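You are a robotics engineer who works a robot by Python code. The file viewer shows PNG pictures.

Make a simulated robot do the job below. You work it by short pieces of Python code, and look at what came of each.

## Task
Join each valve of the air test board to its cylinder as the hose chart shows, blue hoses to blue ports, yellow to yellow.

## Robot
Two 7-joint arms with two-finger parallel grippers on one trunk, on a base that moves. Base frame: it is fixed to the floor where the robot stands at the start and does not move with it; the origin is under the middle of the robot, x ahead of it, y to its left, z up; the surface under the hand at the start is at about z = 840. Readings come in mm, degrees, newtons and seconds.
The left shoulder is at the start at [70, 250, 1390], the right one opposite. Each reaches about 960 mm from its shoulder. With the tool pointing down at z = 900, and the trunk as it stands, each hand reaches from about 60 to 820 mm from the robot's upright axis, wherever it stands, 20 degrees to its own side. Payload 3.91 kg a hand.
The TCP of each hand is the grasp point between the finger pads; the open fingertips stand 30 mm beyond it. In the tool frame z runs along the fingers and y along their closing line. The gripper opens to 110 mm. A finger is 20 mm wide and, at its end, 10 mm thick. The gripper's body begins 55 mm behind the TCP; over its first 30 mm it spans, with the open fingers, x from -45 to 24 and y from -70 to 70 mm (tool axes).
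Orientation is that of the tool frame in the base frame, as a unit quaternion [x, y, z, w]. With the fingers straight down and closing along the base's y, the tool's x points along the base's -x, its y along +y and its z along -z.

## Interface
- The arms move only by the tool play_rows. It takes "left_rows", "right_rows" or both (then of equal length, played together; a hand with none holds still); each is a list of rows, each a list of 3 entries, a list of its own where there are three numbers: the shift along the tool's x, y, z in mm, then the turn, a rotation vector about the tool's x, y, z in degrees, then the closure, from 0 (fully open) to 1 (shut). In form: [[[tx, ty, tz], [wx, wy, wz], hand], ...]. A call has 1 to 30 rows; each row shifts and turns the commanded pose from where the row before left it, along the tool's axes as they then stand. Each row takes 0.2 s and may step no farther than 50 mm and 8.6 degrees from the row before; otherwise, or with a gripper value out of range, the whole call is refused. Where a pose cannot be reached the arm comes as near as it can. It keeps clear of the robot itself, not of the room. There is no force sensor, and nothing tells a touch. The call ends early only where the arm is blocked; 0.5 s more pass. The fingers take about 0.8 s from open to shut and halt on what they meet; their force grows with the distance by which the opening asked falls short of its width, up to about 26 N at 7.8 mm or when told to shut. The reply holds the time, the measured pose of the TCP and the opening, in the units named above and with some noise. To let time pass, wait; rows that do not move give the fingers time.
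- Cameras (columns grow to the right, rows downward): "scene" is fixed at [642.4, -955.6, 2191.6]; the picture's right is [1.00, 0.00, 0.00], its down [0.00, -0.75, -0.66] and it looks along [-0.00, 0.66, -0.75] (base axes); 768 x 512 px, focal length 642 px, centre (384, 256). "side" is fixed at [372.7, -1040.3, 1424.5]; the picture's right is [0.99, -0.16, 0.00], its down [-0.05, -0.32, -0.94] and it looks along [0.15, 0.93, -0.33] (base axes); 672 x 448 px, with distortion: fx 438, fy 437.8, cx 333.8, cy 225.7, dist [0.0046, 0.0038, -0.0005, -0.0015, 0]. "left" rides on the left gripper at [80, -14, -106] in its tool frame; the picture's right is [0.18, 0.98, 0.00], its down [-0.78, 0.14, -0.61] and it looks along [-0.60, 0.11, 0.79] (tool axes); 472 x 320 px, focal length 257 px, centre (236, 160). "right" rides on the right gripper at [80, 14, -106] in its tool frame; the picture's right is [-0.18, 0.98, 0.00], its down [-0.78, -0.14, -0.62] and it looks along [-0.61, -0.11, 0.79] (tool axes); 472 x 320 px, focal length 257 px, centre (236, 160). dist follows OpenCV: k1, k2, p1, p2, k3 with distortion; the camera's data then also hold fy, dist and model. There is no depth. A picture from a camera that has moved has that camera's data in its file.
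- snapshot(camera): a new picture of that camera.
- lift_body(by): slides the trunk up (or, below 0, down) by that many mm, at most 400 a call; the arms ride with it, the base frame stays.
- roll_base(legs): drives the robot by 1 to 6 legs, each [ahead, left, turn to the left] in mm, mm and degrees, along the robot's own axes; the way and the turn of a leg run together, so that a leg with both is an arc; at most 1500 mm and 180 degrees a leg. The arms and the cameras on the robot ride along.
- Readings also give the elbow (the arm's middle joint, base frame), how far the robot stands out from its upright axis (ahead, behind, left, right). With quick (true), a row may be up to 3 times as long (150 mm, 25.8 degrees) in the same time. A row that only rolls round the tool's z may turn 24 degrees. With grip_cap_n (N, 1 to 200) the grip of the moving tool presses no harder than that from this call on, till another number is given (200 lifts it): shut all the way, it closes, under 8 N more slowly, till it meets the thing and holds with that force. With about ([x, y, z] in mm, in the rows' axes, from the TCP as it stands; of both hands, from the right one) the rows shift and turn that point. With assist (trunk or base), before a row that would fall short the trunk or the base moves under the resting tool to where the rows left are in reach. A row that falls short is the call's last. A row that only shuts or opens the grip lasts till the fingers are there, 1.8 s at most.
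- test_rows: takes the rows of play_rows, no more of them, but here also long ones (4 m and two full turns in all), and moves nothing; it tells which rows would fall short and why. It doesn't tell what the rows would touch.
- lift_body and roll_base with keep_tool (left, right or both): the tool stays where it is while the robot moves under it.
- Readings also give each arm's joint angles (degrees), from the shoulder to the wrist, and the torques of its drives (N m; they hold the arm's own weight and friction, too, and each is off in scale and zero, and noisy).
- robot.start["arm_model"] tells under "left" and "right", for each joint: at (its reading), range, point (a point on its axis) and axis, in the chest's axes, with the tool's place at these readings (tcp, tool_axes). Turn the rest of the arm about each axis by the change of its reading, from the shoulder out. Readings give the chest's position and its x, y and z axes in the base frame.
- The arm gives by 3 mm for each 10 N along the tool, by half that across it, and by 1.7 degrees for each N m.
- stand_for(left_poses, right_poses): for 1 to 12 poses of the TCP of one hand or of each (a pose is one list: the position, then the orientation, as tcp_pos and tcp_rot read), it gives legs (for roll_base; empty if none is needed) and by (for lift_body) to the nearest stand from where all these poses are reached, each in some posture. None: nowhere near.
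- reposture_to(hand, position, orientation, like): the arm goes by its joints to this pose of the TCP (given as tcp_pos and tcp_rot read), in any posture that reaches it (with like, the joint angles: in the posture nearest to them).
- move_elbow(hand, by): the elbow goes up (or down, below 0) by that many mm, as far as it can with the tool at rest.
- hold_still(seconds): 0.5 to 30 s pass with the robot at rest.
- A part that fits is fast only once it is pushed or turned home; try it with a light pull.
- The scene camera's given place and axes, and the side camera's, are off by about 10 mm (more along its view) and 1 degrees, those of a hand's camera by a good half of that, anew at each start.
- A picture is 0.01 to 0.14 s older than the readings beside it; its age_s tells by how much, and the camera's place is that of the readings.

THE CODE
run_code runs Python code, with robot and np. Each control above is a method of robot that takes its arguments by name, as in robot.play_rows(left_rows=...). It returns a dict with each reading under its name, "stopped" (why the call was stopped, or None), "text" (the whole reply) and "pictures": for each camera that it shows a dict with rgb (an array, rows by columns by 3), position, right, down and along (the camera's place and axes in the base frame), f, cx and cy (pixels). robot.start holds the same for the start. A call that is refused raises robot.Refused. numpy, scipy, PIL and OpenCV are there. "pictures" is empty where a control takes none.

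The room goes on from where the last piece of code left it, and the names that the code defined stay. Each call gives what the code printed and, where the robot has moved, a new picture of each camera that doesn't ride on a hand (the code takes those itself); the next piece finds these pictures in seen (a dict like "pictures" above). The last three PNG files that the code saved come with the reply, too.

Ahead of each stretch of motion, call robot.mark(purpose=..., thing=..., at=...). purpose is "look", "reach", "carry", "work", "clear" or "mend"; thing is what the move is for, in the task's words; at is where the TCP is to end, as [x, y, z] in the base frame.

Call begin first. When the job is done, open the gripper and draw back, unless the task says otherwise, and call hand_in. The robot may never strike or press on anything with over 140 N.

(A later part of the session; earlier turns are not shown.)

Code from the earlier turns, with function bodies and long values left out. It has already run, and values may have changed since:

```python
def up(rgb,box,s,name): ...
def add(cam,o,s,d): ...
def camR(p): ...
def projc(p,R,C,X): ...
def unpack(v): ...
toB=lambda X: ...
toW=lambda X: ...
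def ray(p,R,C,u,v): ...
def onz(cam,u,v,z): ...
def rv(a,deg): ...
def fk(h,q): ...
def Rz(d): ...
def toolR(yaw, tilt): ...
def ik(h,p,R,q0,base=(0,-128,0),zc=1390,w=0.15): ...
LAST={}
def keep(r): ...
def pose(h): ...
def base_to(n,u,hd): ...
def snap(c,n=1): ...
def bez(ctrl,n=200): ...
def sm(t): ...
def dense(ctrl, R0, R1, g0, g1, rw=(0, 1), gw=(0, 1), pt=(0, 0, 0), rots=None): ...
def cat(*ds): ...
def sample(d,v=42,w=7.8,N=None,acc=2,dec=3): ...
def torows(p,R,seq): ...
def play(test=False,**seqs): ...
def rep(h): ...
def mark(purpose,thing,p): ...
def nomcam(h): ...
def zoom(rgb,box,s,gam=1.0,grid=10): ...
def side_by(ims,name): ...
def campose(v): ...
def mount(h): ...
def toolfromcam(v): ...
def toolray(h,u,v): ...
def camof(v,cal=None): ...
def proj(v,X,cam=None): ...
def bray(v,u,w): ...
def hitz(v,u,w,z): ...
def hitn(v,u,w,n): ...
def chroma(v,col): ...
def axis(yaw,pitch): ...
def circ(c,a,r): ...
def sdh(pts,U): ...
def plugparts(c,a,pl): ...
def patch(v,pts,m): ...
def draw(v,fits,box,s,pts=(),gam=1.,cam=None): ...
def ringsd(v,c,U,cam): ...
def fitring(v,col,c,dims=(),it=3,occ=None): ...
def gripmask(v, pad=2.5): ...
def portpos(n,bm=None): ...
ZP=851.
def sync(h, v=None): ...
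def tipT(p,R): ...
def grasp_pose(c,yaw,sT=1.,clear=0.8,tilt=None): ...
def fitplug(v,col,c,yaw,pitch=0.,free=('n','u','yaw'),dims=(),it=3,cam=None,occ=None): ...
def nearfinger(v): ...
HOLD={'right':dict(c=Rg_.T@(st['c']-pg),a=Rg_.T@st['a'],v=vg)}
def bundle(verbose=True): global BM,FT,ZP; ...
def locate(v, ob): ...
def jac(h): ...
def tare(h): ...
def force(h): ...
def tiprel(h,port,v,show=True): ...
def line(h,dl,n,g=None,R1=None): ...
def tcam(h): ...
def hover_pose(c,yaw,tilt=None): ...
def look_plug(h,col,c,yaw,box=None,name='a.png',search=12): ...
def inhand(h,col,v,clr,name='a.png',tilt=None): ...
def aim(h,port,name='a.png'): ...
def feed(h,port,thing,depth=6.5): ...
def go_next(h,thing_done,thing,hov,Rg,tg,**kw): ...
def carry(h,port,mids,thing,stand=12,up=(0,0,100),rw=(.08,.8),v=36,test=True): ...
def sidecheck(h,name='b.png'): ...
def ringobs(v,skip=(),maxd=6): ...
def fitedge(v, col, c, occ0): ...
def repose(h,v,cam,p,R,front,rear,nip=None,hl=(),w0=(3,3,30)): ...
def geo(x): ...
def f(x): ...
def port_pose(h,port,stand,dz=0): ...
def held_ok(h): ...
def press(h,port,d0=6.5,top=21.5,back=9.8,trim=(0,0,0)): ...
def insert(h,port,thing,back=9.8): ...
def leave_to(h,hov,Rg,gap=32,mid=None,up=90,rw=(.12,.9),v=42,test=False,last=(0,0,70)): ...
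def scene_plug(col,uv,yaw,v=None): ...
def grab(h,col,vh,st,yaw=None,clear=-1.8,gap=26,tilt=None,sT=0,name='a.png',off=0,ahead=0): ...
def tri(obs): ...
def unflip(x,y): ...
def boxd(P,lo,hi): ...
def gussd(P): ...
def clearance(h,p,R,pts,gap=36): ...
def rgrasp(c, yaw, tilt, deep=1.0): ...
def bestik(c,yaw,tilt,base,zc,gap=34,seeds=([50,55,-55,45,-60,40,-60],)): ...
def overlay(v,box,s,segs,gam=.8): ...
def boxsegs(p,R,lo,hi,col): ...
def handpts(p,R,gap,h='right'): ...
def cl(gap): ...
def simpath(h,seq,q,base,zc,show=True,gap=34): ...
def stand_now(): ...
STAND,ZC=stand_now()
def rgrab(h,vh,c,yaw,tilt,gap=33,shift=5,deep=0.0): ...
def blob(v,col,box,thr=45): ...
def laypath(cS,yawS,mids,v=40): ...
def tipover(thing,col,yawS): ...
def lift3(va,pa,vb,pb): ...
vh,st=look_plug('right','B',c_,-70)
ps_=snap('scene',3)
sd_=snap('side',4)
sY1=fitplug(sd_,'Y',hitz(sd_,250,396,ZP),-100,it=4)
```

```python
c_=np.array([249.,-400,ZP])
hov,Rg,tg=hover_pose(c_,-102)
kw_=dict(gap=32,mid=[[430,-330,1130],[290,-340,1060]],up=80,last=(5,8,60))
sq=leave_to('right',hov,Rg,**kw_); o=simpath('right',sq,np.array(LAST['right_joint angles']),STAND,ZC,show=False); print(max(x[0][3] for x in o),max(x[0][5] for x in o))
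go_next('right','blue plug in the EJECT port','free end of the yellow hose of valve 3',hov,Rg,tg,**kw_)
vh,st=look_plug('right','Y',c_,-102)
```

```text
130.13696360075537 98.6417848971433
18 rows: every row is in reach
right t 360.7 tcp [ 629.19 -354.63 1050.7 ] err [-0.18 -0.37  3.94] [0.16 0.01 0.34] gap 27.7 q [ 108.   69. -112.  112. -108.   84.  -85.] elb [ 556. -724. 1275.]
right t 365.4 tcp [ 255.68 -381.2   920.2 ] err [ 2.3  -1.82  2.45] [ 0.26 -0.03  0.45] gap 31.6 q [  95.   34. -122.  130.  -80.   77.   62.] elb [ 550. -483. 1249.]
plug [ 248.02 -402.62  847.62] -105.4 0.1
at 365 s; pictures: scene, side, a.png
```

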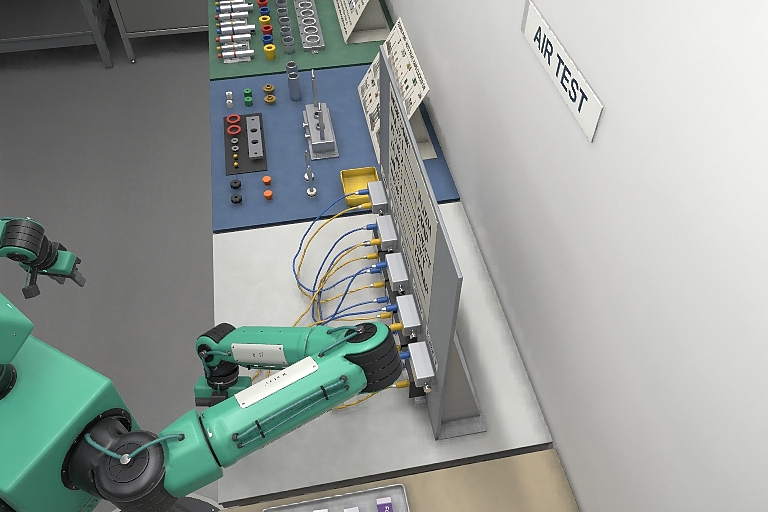

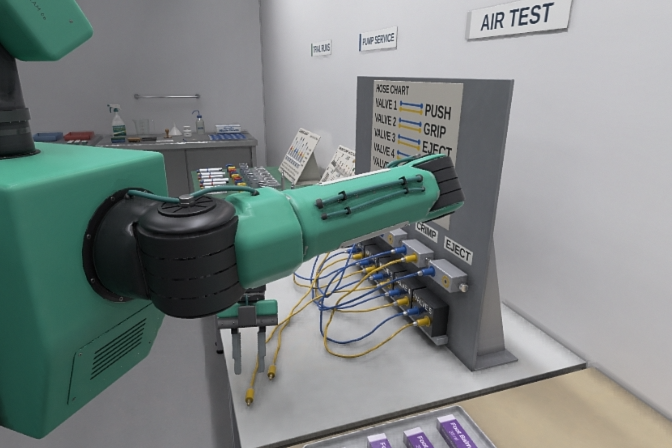

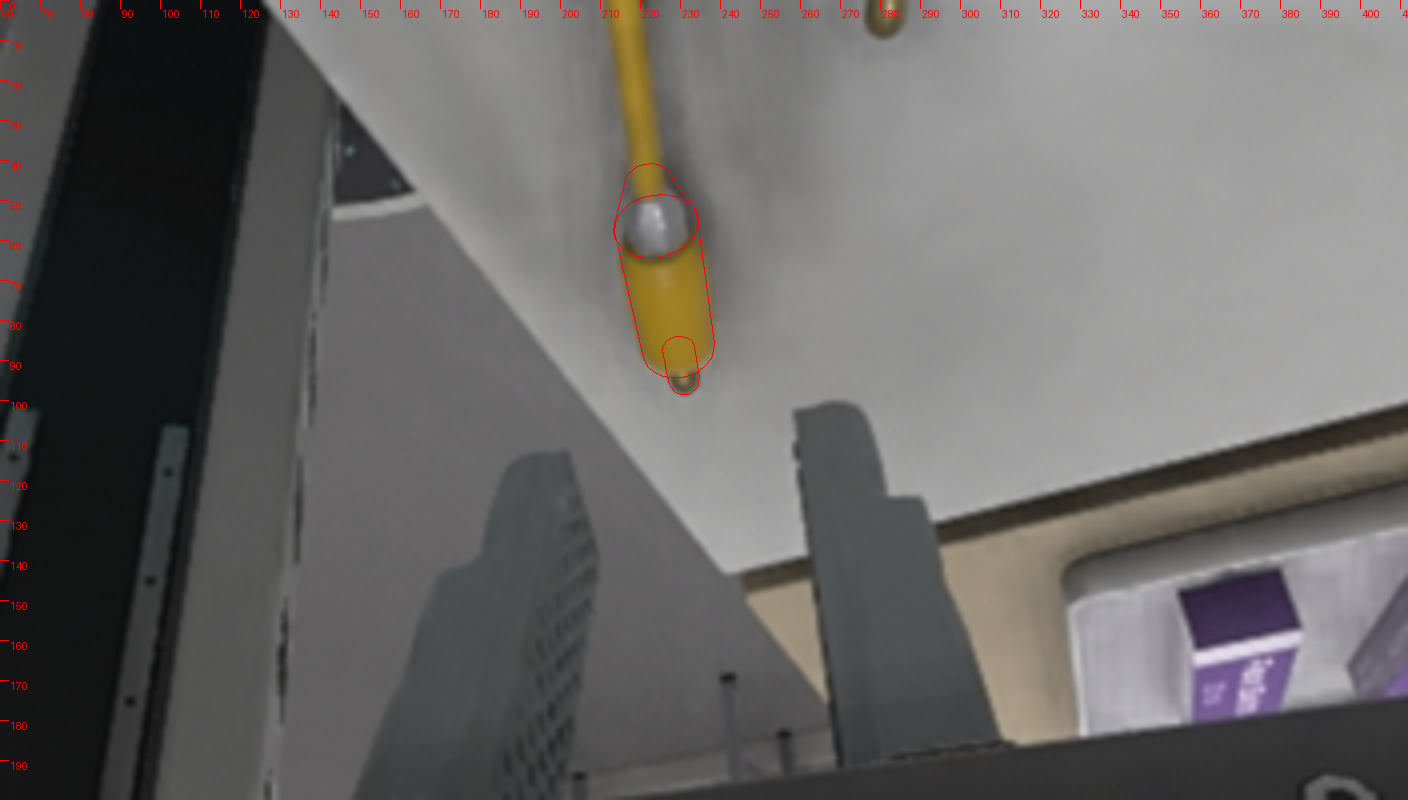

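```python
v=grab('right','Y',vh,st,sT=0,clear=-1.5); print(held_ok('right'))
sd_=snap('side',4); zoom(sd_['rgb'],(270,225,460,370),8,.7).save('b.png')
```

```text
right t 366.9 tcp [ 252.01 -387.22  872.  ] err [-0.35  1.64  1.55] [-0.08  0.14 -0.47] gap 13.6 q [  89.   34. -125.  128.  -86.   73.   65.] elb [ 549. -484. 1213.]
force [ 0.33 -0.21 -5.08] [-1.64 -0.63 -0.76 -0.08 -0.48 -0.13  0.06] corner over table -0.6
in hand [ 0.1 -0.2 26.7] yaw off 0.5 rms 0.13
True
at 367 s; pictures: scene, side, a.png, b.png
```

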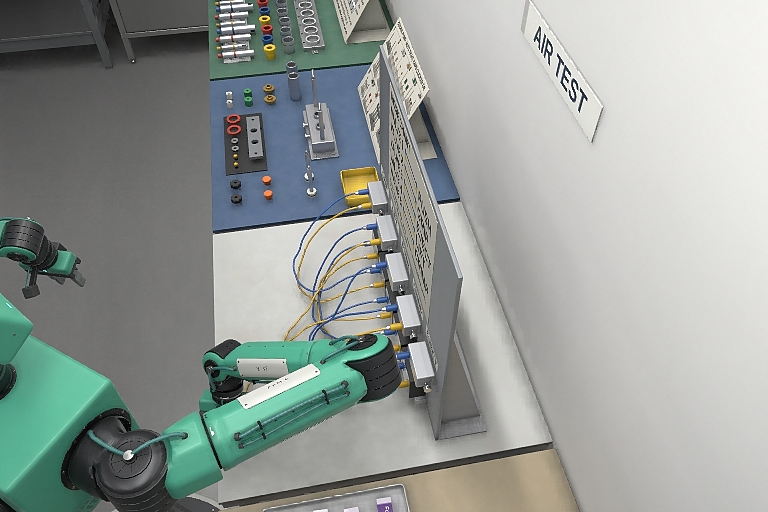

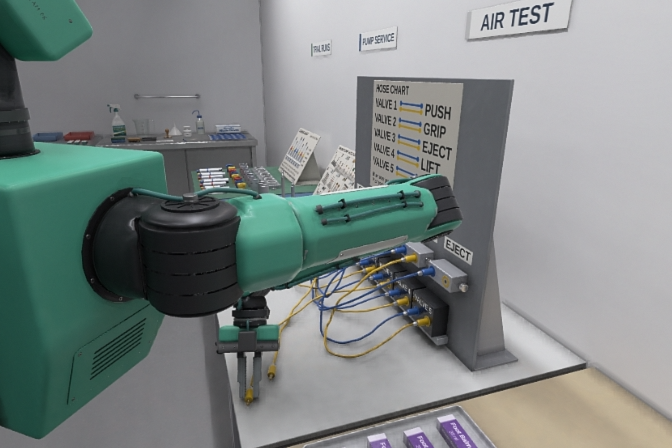

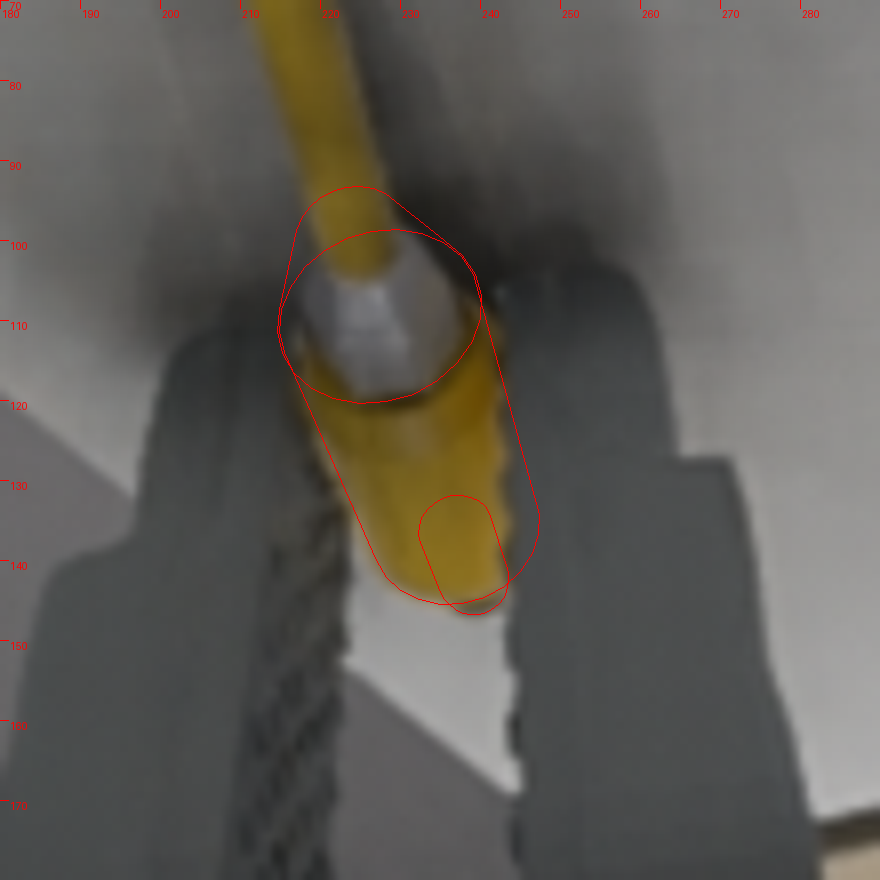

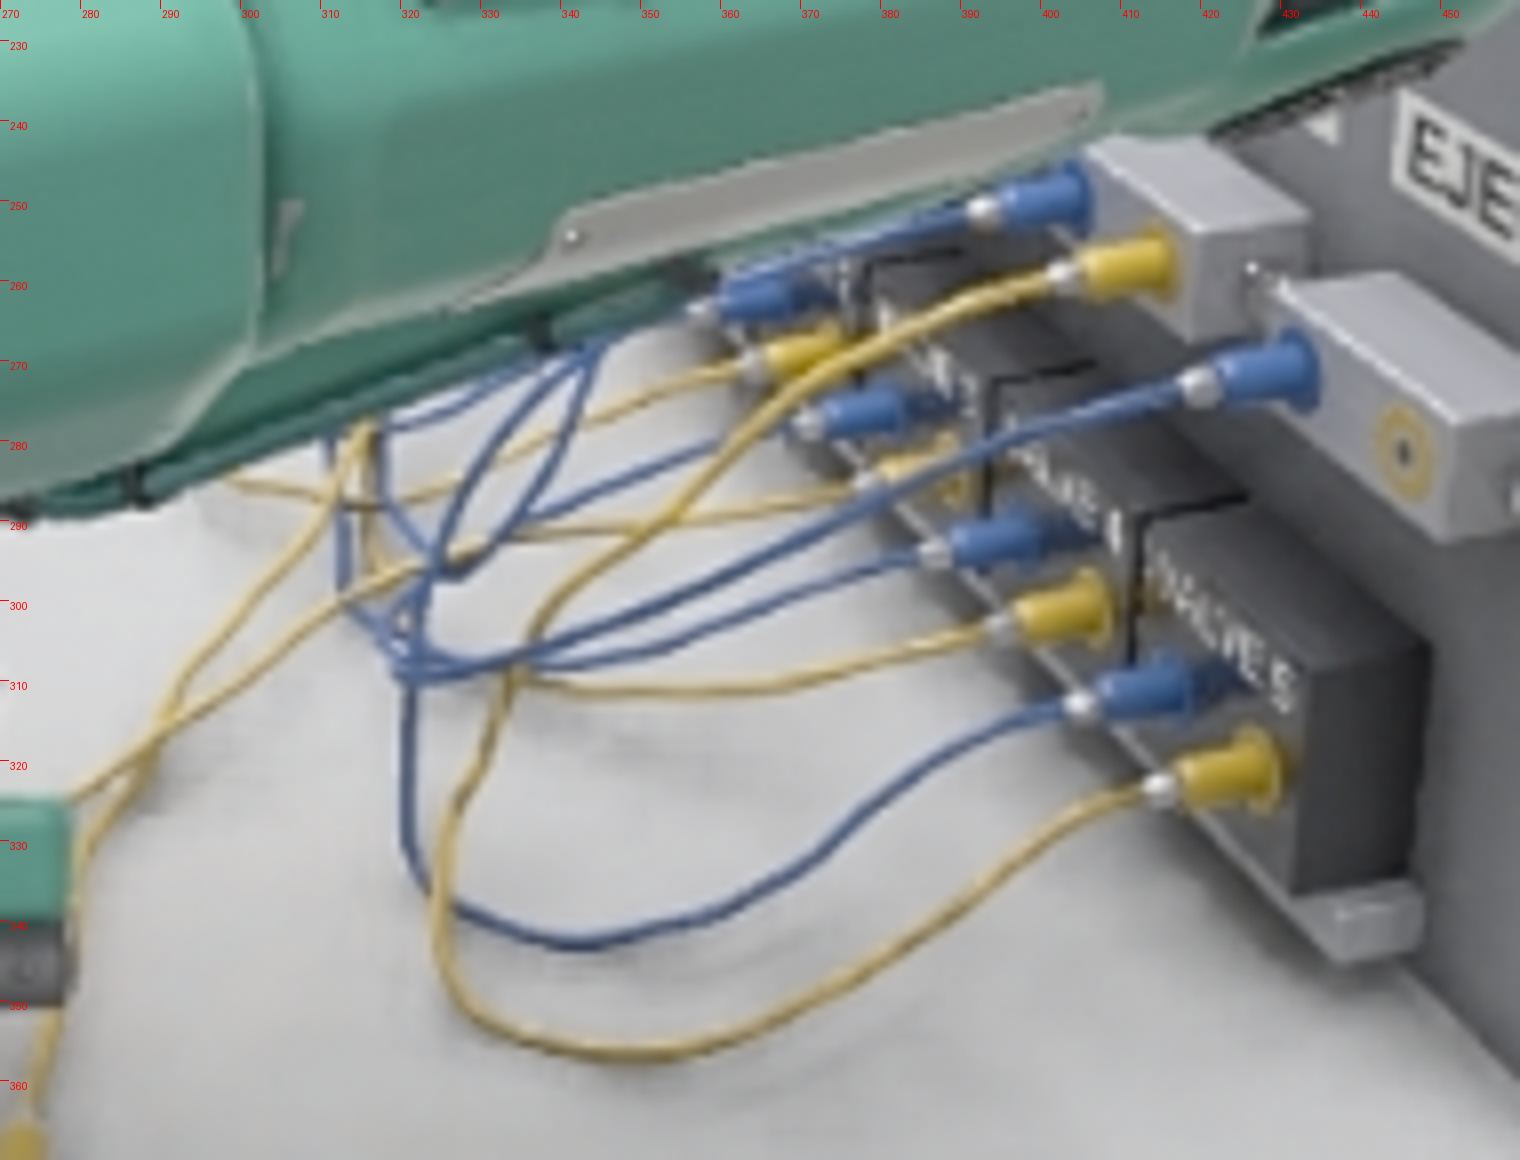

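```python
HOLD['right']['c']=np.array([-.5,0,27.5])
v=carry('right','EJECTy',[[350,-320,1130],[480,-390,1140]],'yellow hose of valve 3 to the EJECT cylinder',up=(25,25,80),v=30,rw=(.15,.82))
sidecheck('right')
ps_=snap('scene',3); sd_=snap('side',3); side_by([zoom(ps_['rgb'],(210,200,430,490),4,.8),zoom(sd_['rgb'],(230,190,450,420),4,.8)],'c.png')
```

```text
22 rows: every row is in reach
right t 372.3 tcp [ 603.31 -407.97 1047.7 ] err [-2.07 -1.82  0.33] [-0.23  0.25 -0.34] gap 13.7 q [ 117.   76. -123.  124. -116.   85.  -79.] elb [ 538. -774. 1275.]
tip-port [-15.76  -2.    -1.91] axis [ 1.   -0.01 -0.  ] rings 3 0.32 [-0.02 -0.63 -0.15]
at 372 s; pictures: scene, side, a.png, b.png, c.png
```

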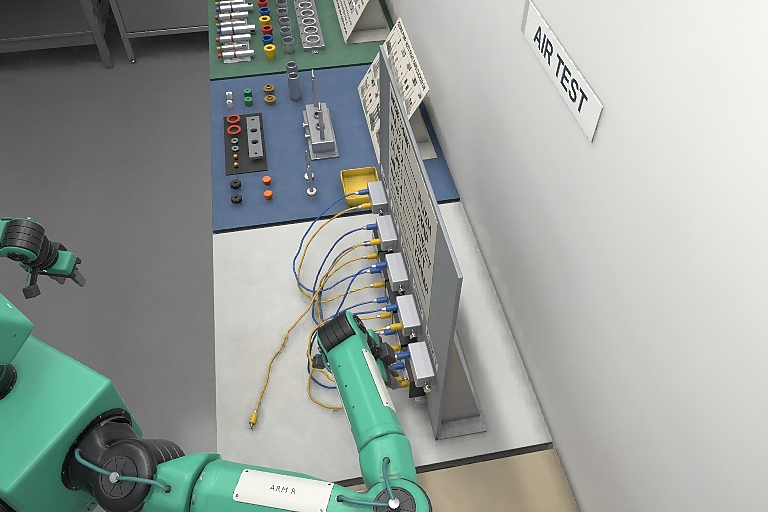

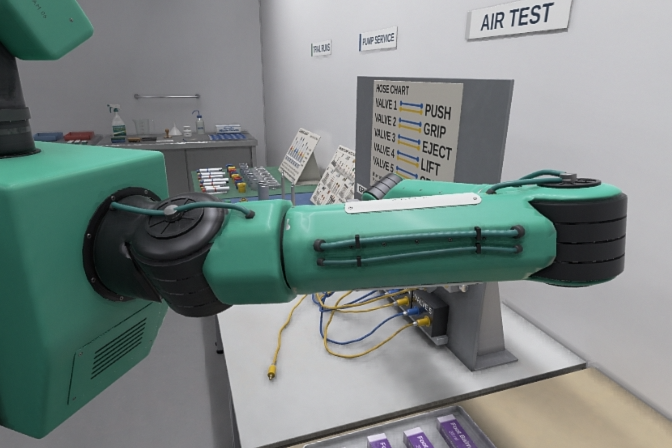

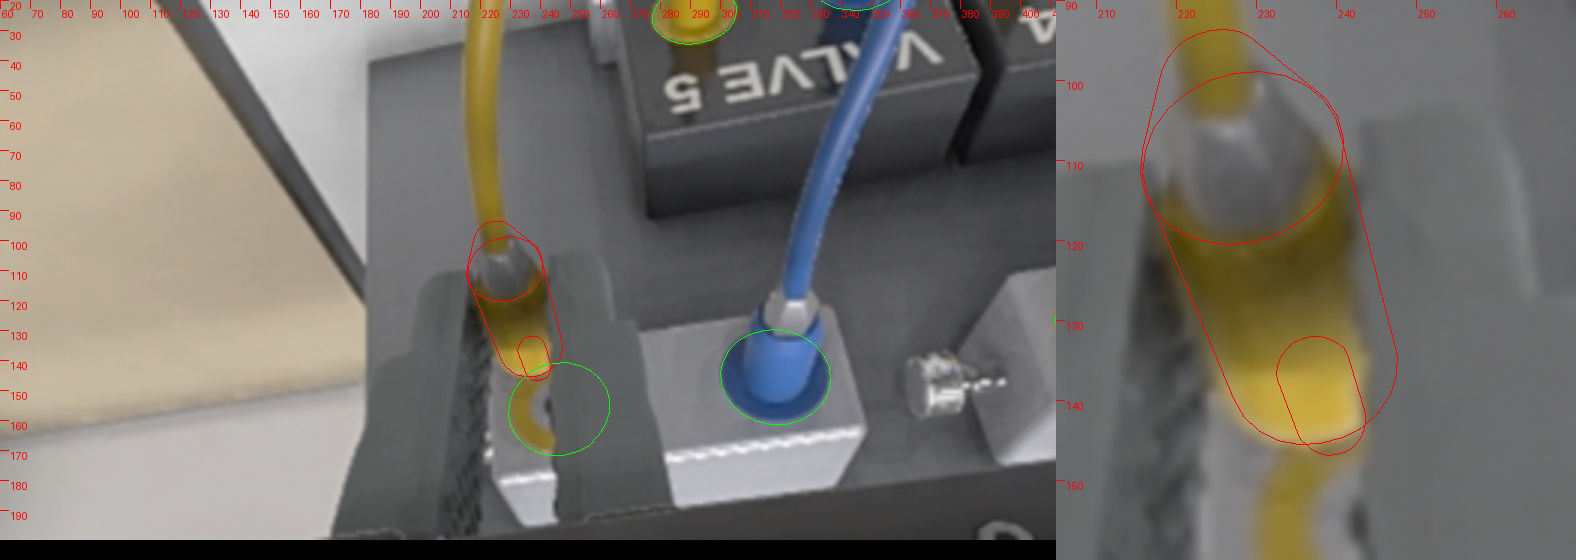

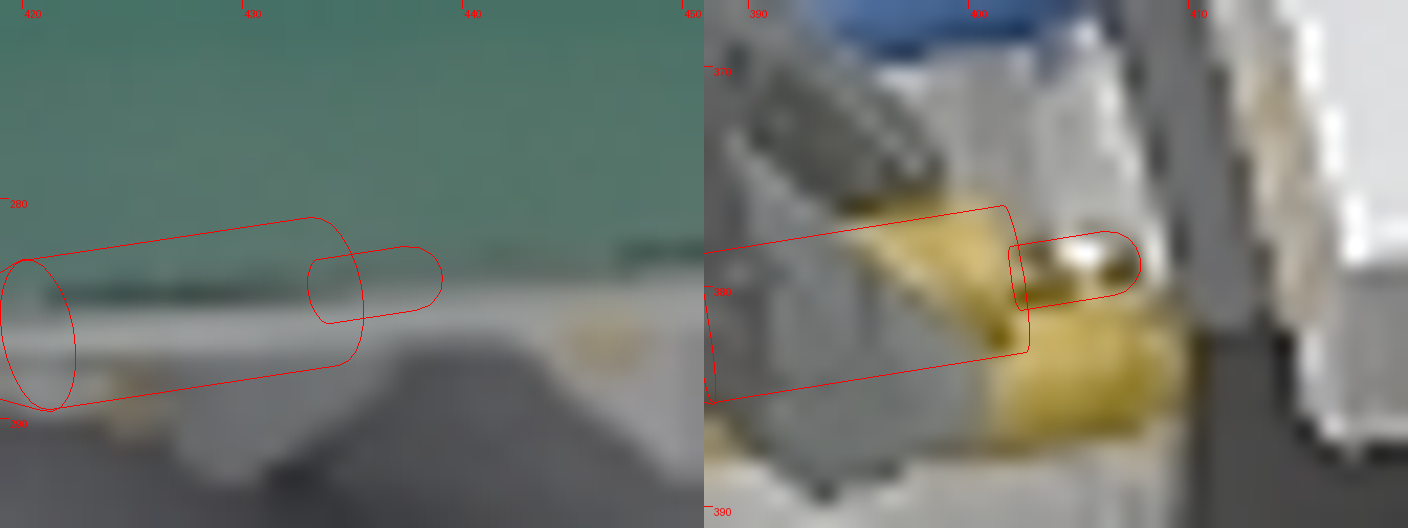

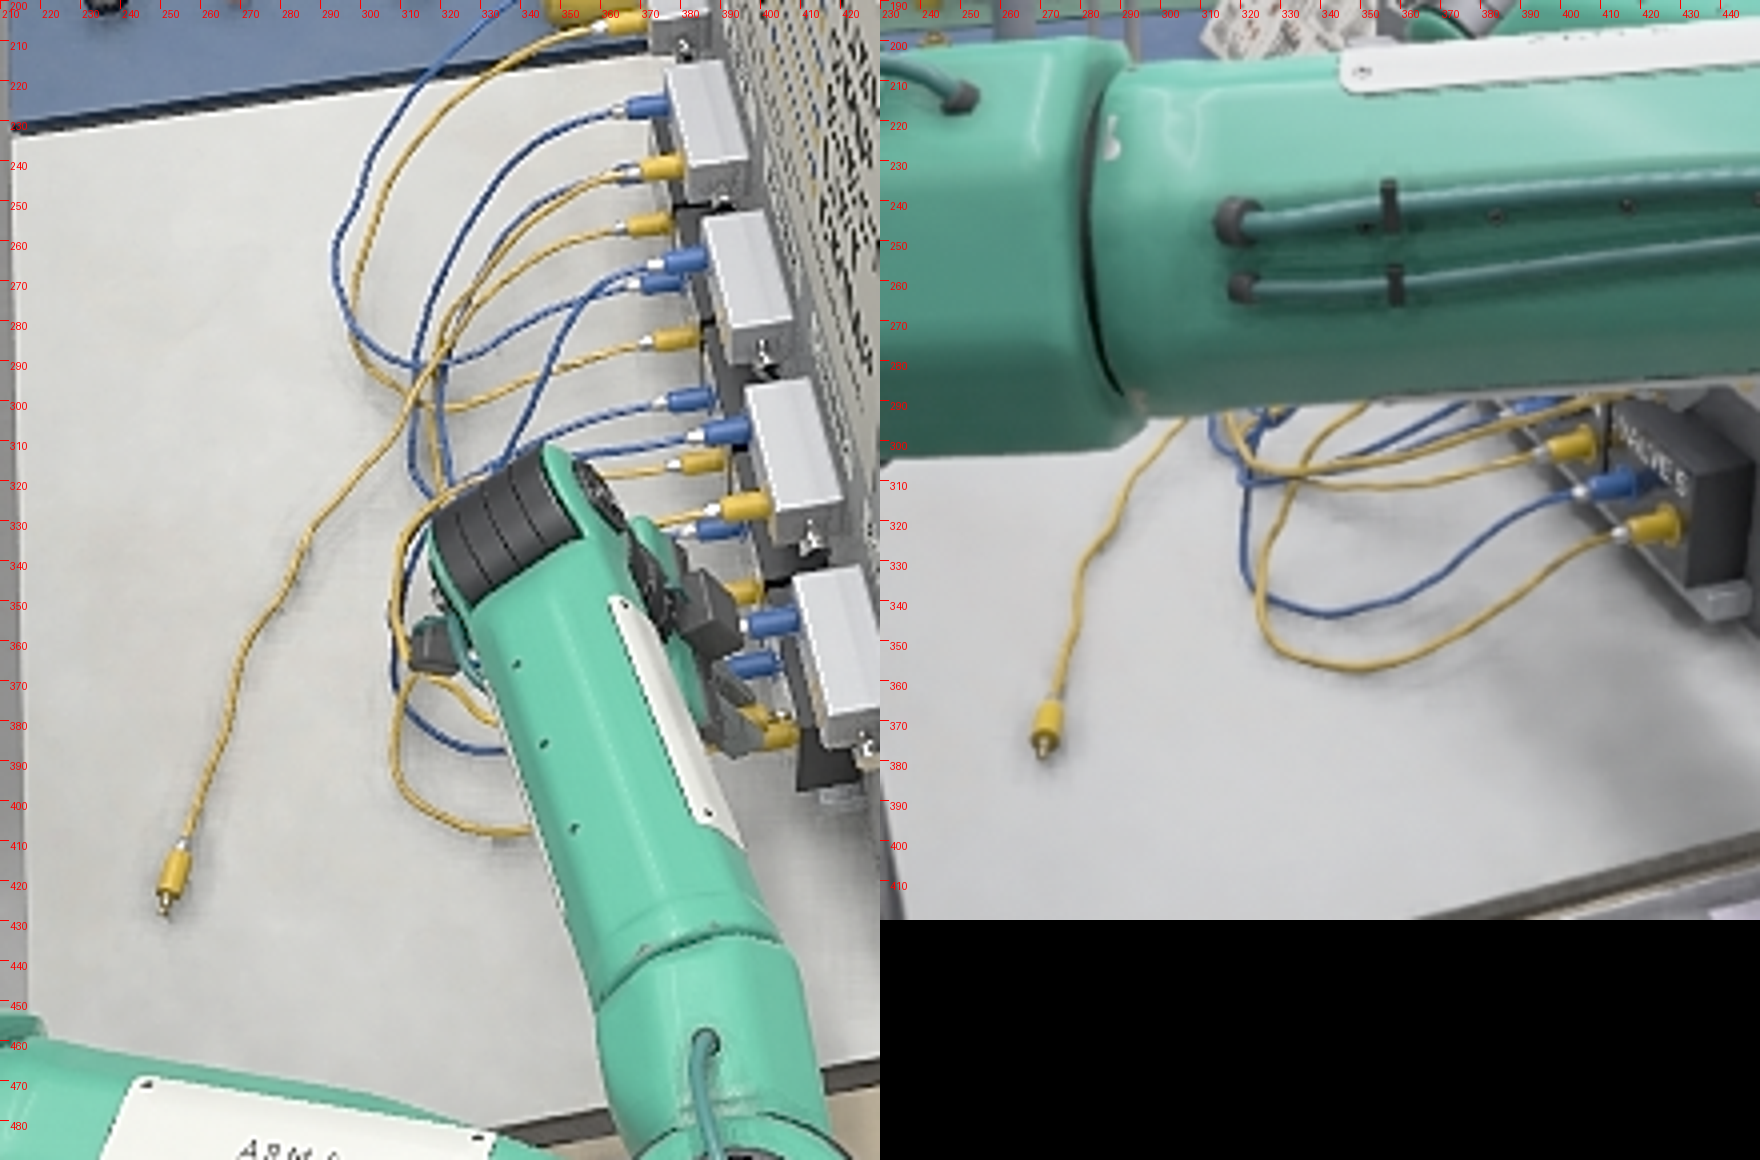

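```python
ok=insert('right','EJECTy','yellow hose of valve 3 into the EJECT yellow port')
ps_=snap('scene',4); sY2=scene_plug('Y',(253.5,418),-110)
```

```text
right t 373.5 tcp [ 624.61 -406.16 1048.7 ] err [0.73 0.08 1.33] [0.14 0.07 0.  ] gap 13.5 q [ 117.   76. -123.  121. -116.   84.  -82.] elb [ 539. -774. 1275.]
tip-port [5.67 0.81 0.21] axis [ 1.   -0.01 -0.  ] rings 2 0.21 [-0.01 -0.33 -0.85]
force [4.56 2.14 1.52]
right t 375.1 tcp [ 630.5  -405.64 1048.8 ] err [3.32 1.03 1.56] [ 0.01 -0.5  -0.14] gap 13.5 q [ 116.   76. -122.  120. -117.   84.  -82.] elb [ 537. -773. 1276.]
tip-port [12.76  0.84  0.16] axis [ 1.   -0.01  0.01] rings 2 0.16 [-1.21 -0.17 -0.03]
force [-1.64  4.54 -2.16]
HOME
scene plug [ 302.19 -344.78  847.62] -108.9 0.19
at 375 s; pictures: scene, side, c.png
```

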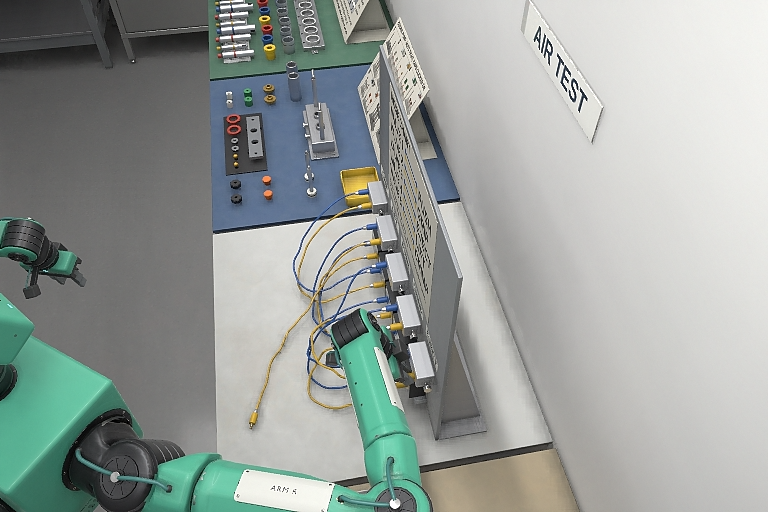

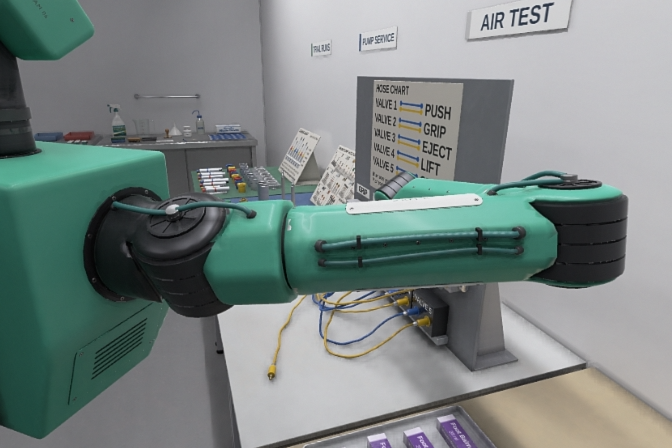

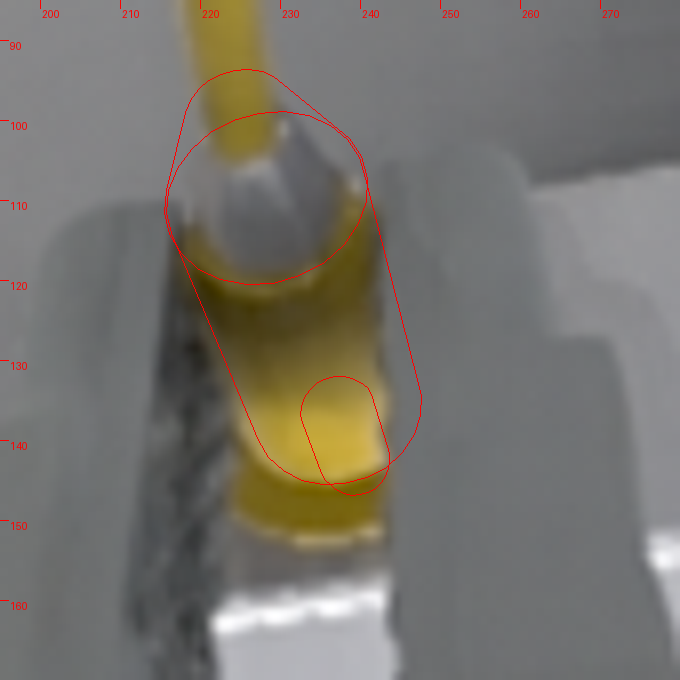

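```python
hov,Rg,tg=hover_pose(sY2['c'],-108)
go_next('right','yellow plug in the EJECT port','free end of the yellow hose of valve 1',hov,Rg,tg,gap=32,mid=[[450,-340,1140],[325,-310,1060]],up=80,last=(0,5,60))
vh,st=look_plug('right','Y',sY2['c'],-109)
```

```text
19 rows: every row is in reach
right t 375.8 tcp [ 628.79 -405.02 1048.4 ] err [1.61 1.65 1.16] [ 0.02 -0.03  0.44] gap 28.7 q [ 117.   76. -122.  120. -116.   84.  -83.] elb [ 538. -772. 1274.]
right t 380.6 tcp [ 310.63 -324.76  916.7 ] err [ 1.93 -0.03 -1.05] [ 0.16 -0.52  0.13] gap 31.5 q [  95.   35. -121.  118.  -75.   79.   54.] elb [ 554. -491. 1253.]
plug [ 302.48 -345.29  847.62] -109.6 0.1
at 381 s; pictures: scene, side, a.png
```

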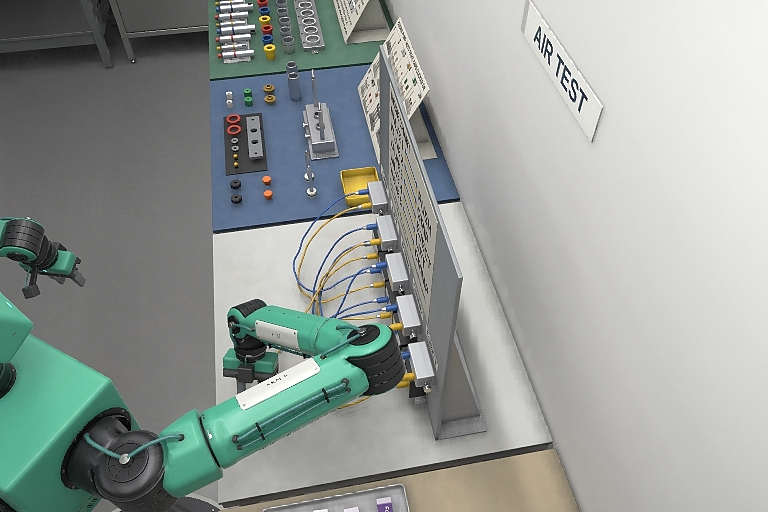

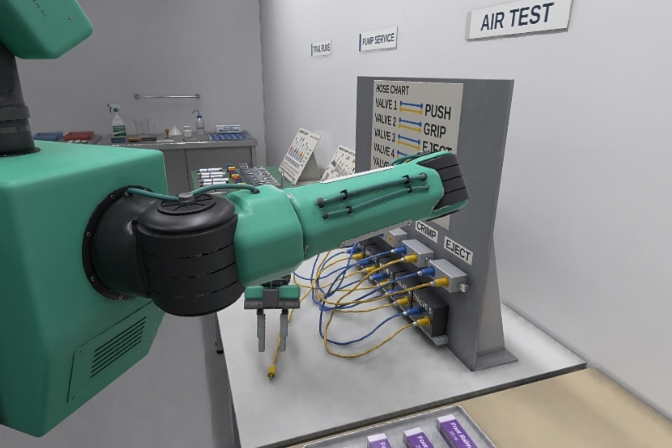

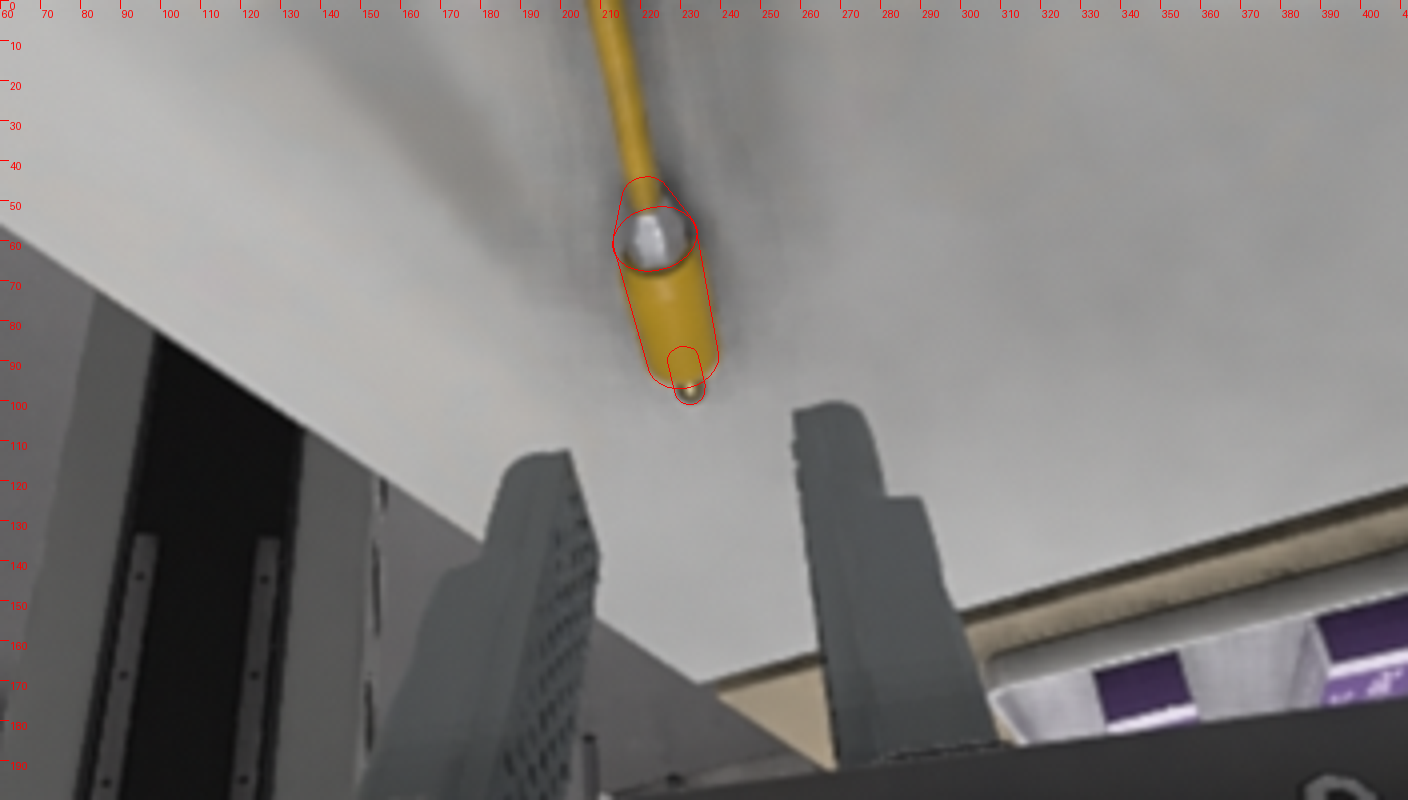

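```python
v=grab('right','Y',vh,st,sT=0,clear=-1.5); print(held_ok('right'))
```

```text
right t 382.3 tcp [ 309.42 -329.62  871.1 ] err [2.21 2.42 0.65] [-0.38  0.17 -0.1 ] gap 13.8 q [  92.   34. -124.  116.  -78.   75.   55.] elb [ 551. -485. 1228.]
force [-0.93 -0.32 -3.69] [-0.98 -1.15 -0.74  1.   -0.13 -0.29  0.04] corner over table -0.67
in hand [-1.18 -0.06 27.43] yaw off -0.3 rms 0.12
False
at 382 s; pictures: scene, side, a.png
```

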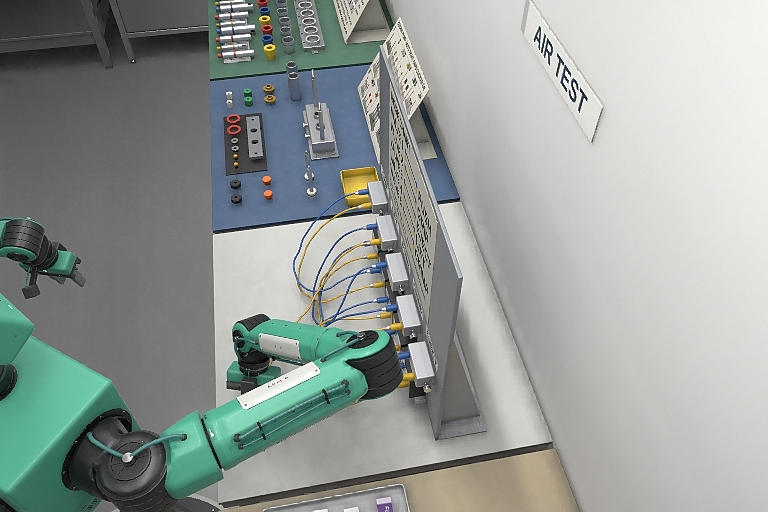

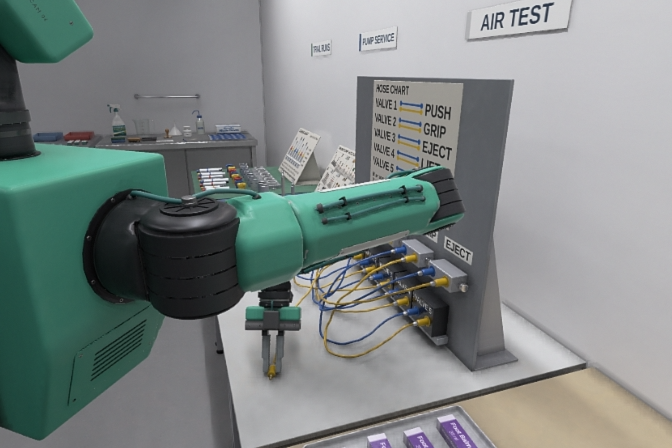

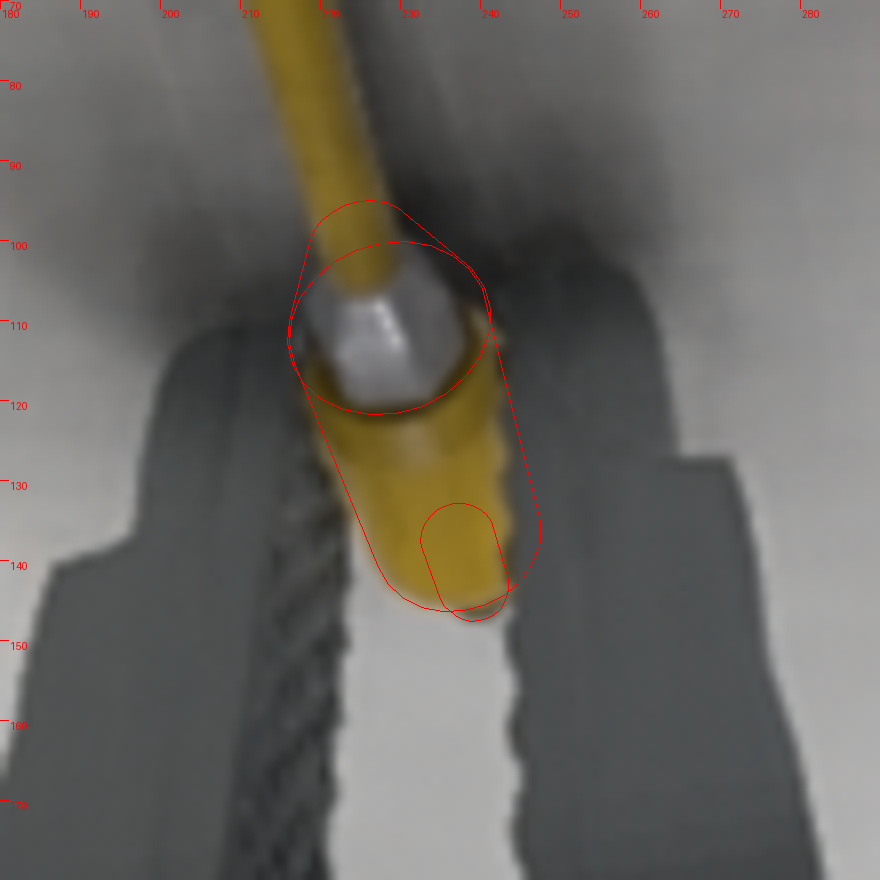

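```python
HOLD['right']['c']=np.array([-1.6,0,28.1])
v=carry('right','PUSHy',[[375,-200,1100],[490,-155,1100]],'yellow hose of valve 1 to the PUSH cylinder',up=(20,35,80),v=30,rw=(.12,.82))
sidecheck('right')
ps_=snap('scene',3); sd_=snap('side',3); side_by([zoom(ps_['rgb'],(210,200,430,490),4,.8),zoom(sd_['rgb'],(230,190,450,420),4,.8)],'c.png')
```

```text
22 rows: every row is in reach
right t 387.2 tcp [ 606.1  -146.39 1047.2 ] err [ 0.72  3.35 -0.11] [-0.17 -0.09 -0.31] gap 13.8 q [ 107.   36. -117.   89. -104.   80.  -74.] elb [ 546. -506. 1317.]
tip-port [-11.88   3.95  -0.18] axis [ 1.   -0.01 -0.  ] rings 8 0.51 [ 0.16 -0.13 -1.25]
at 387 s; pictures: scene, side, a.png, b.png, c.png
```

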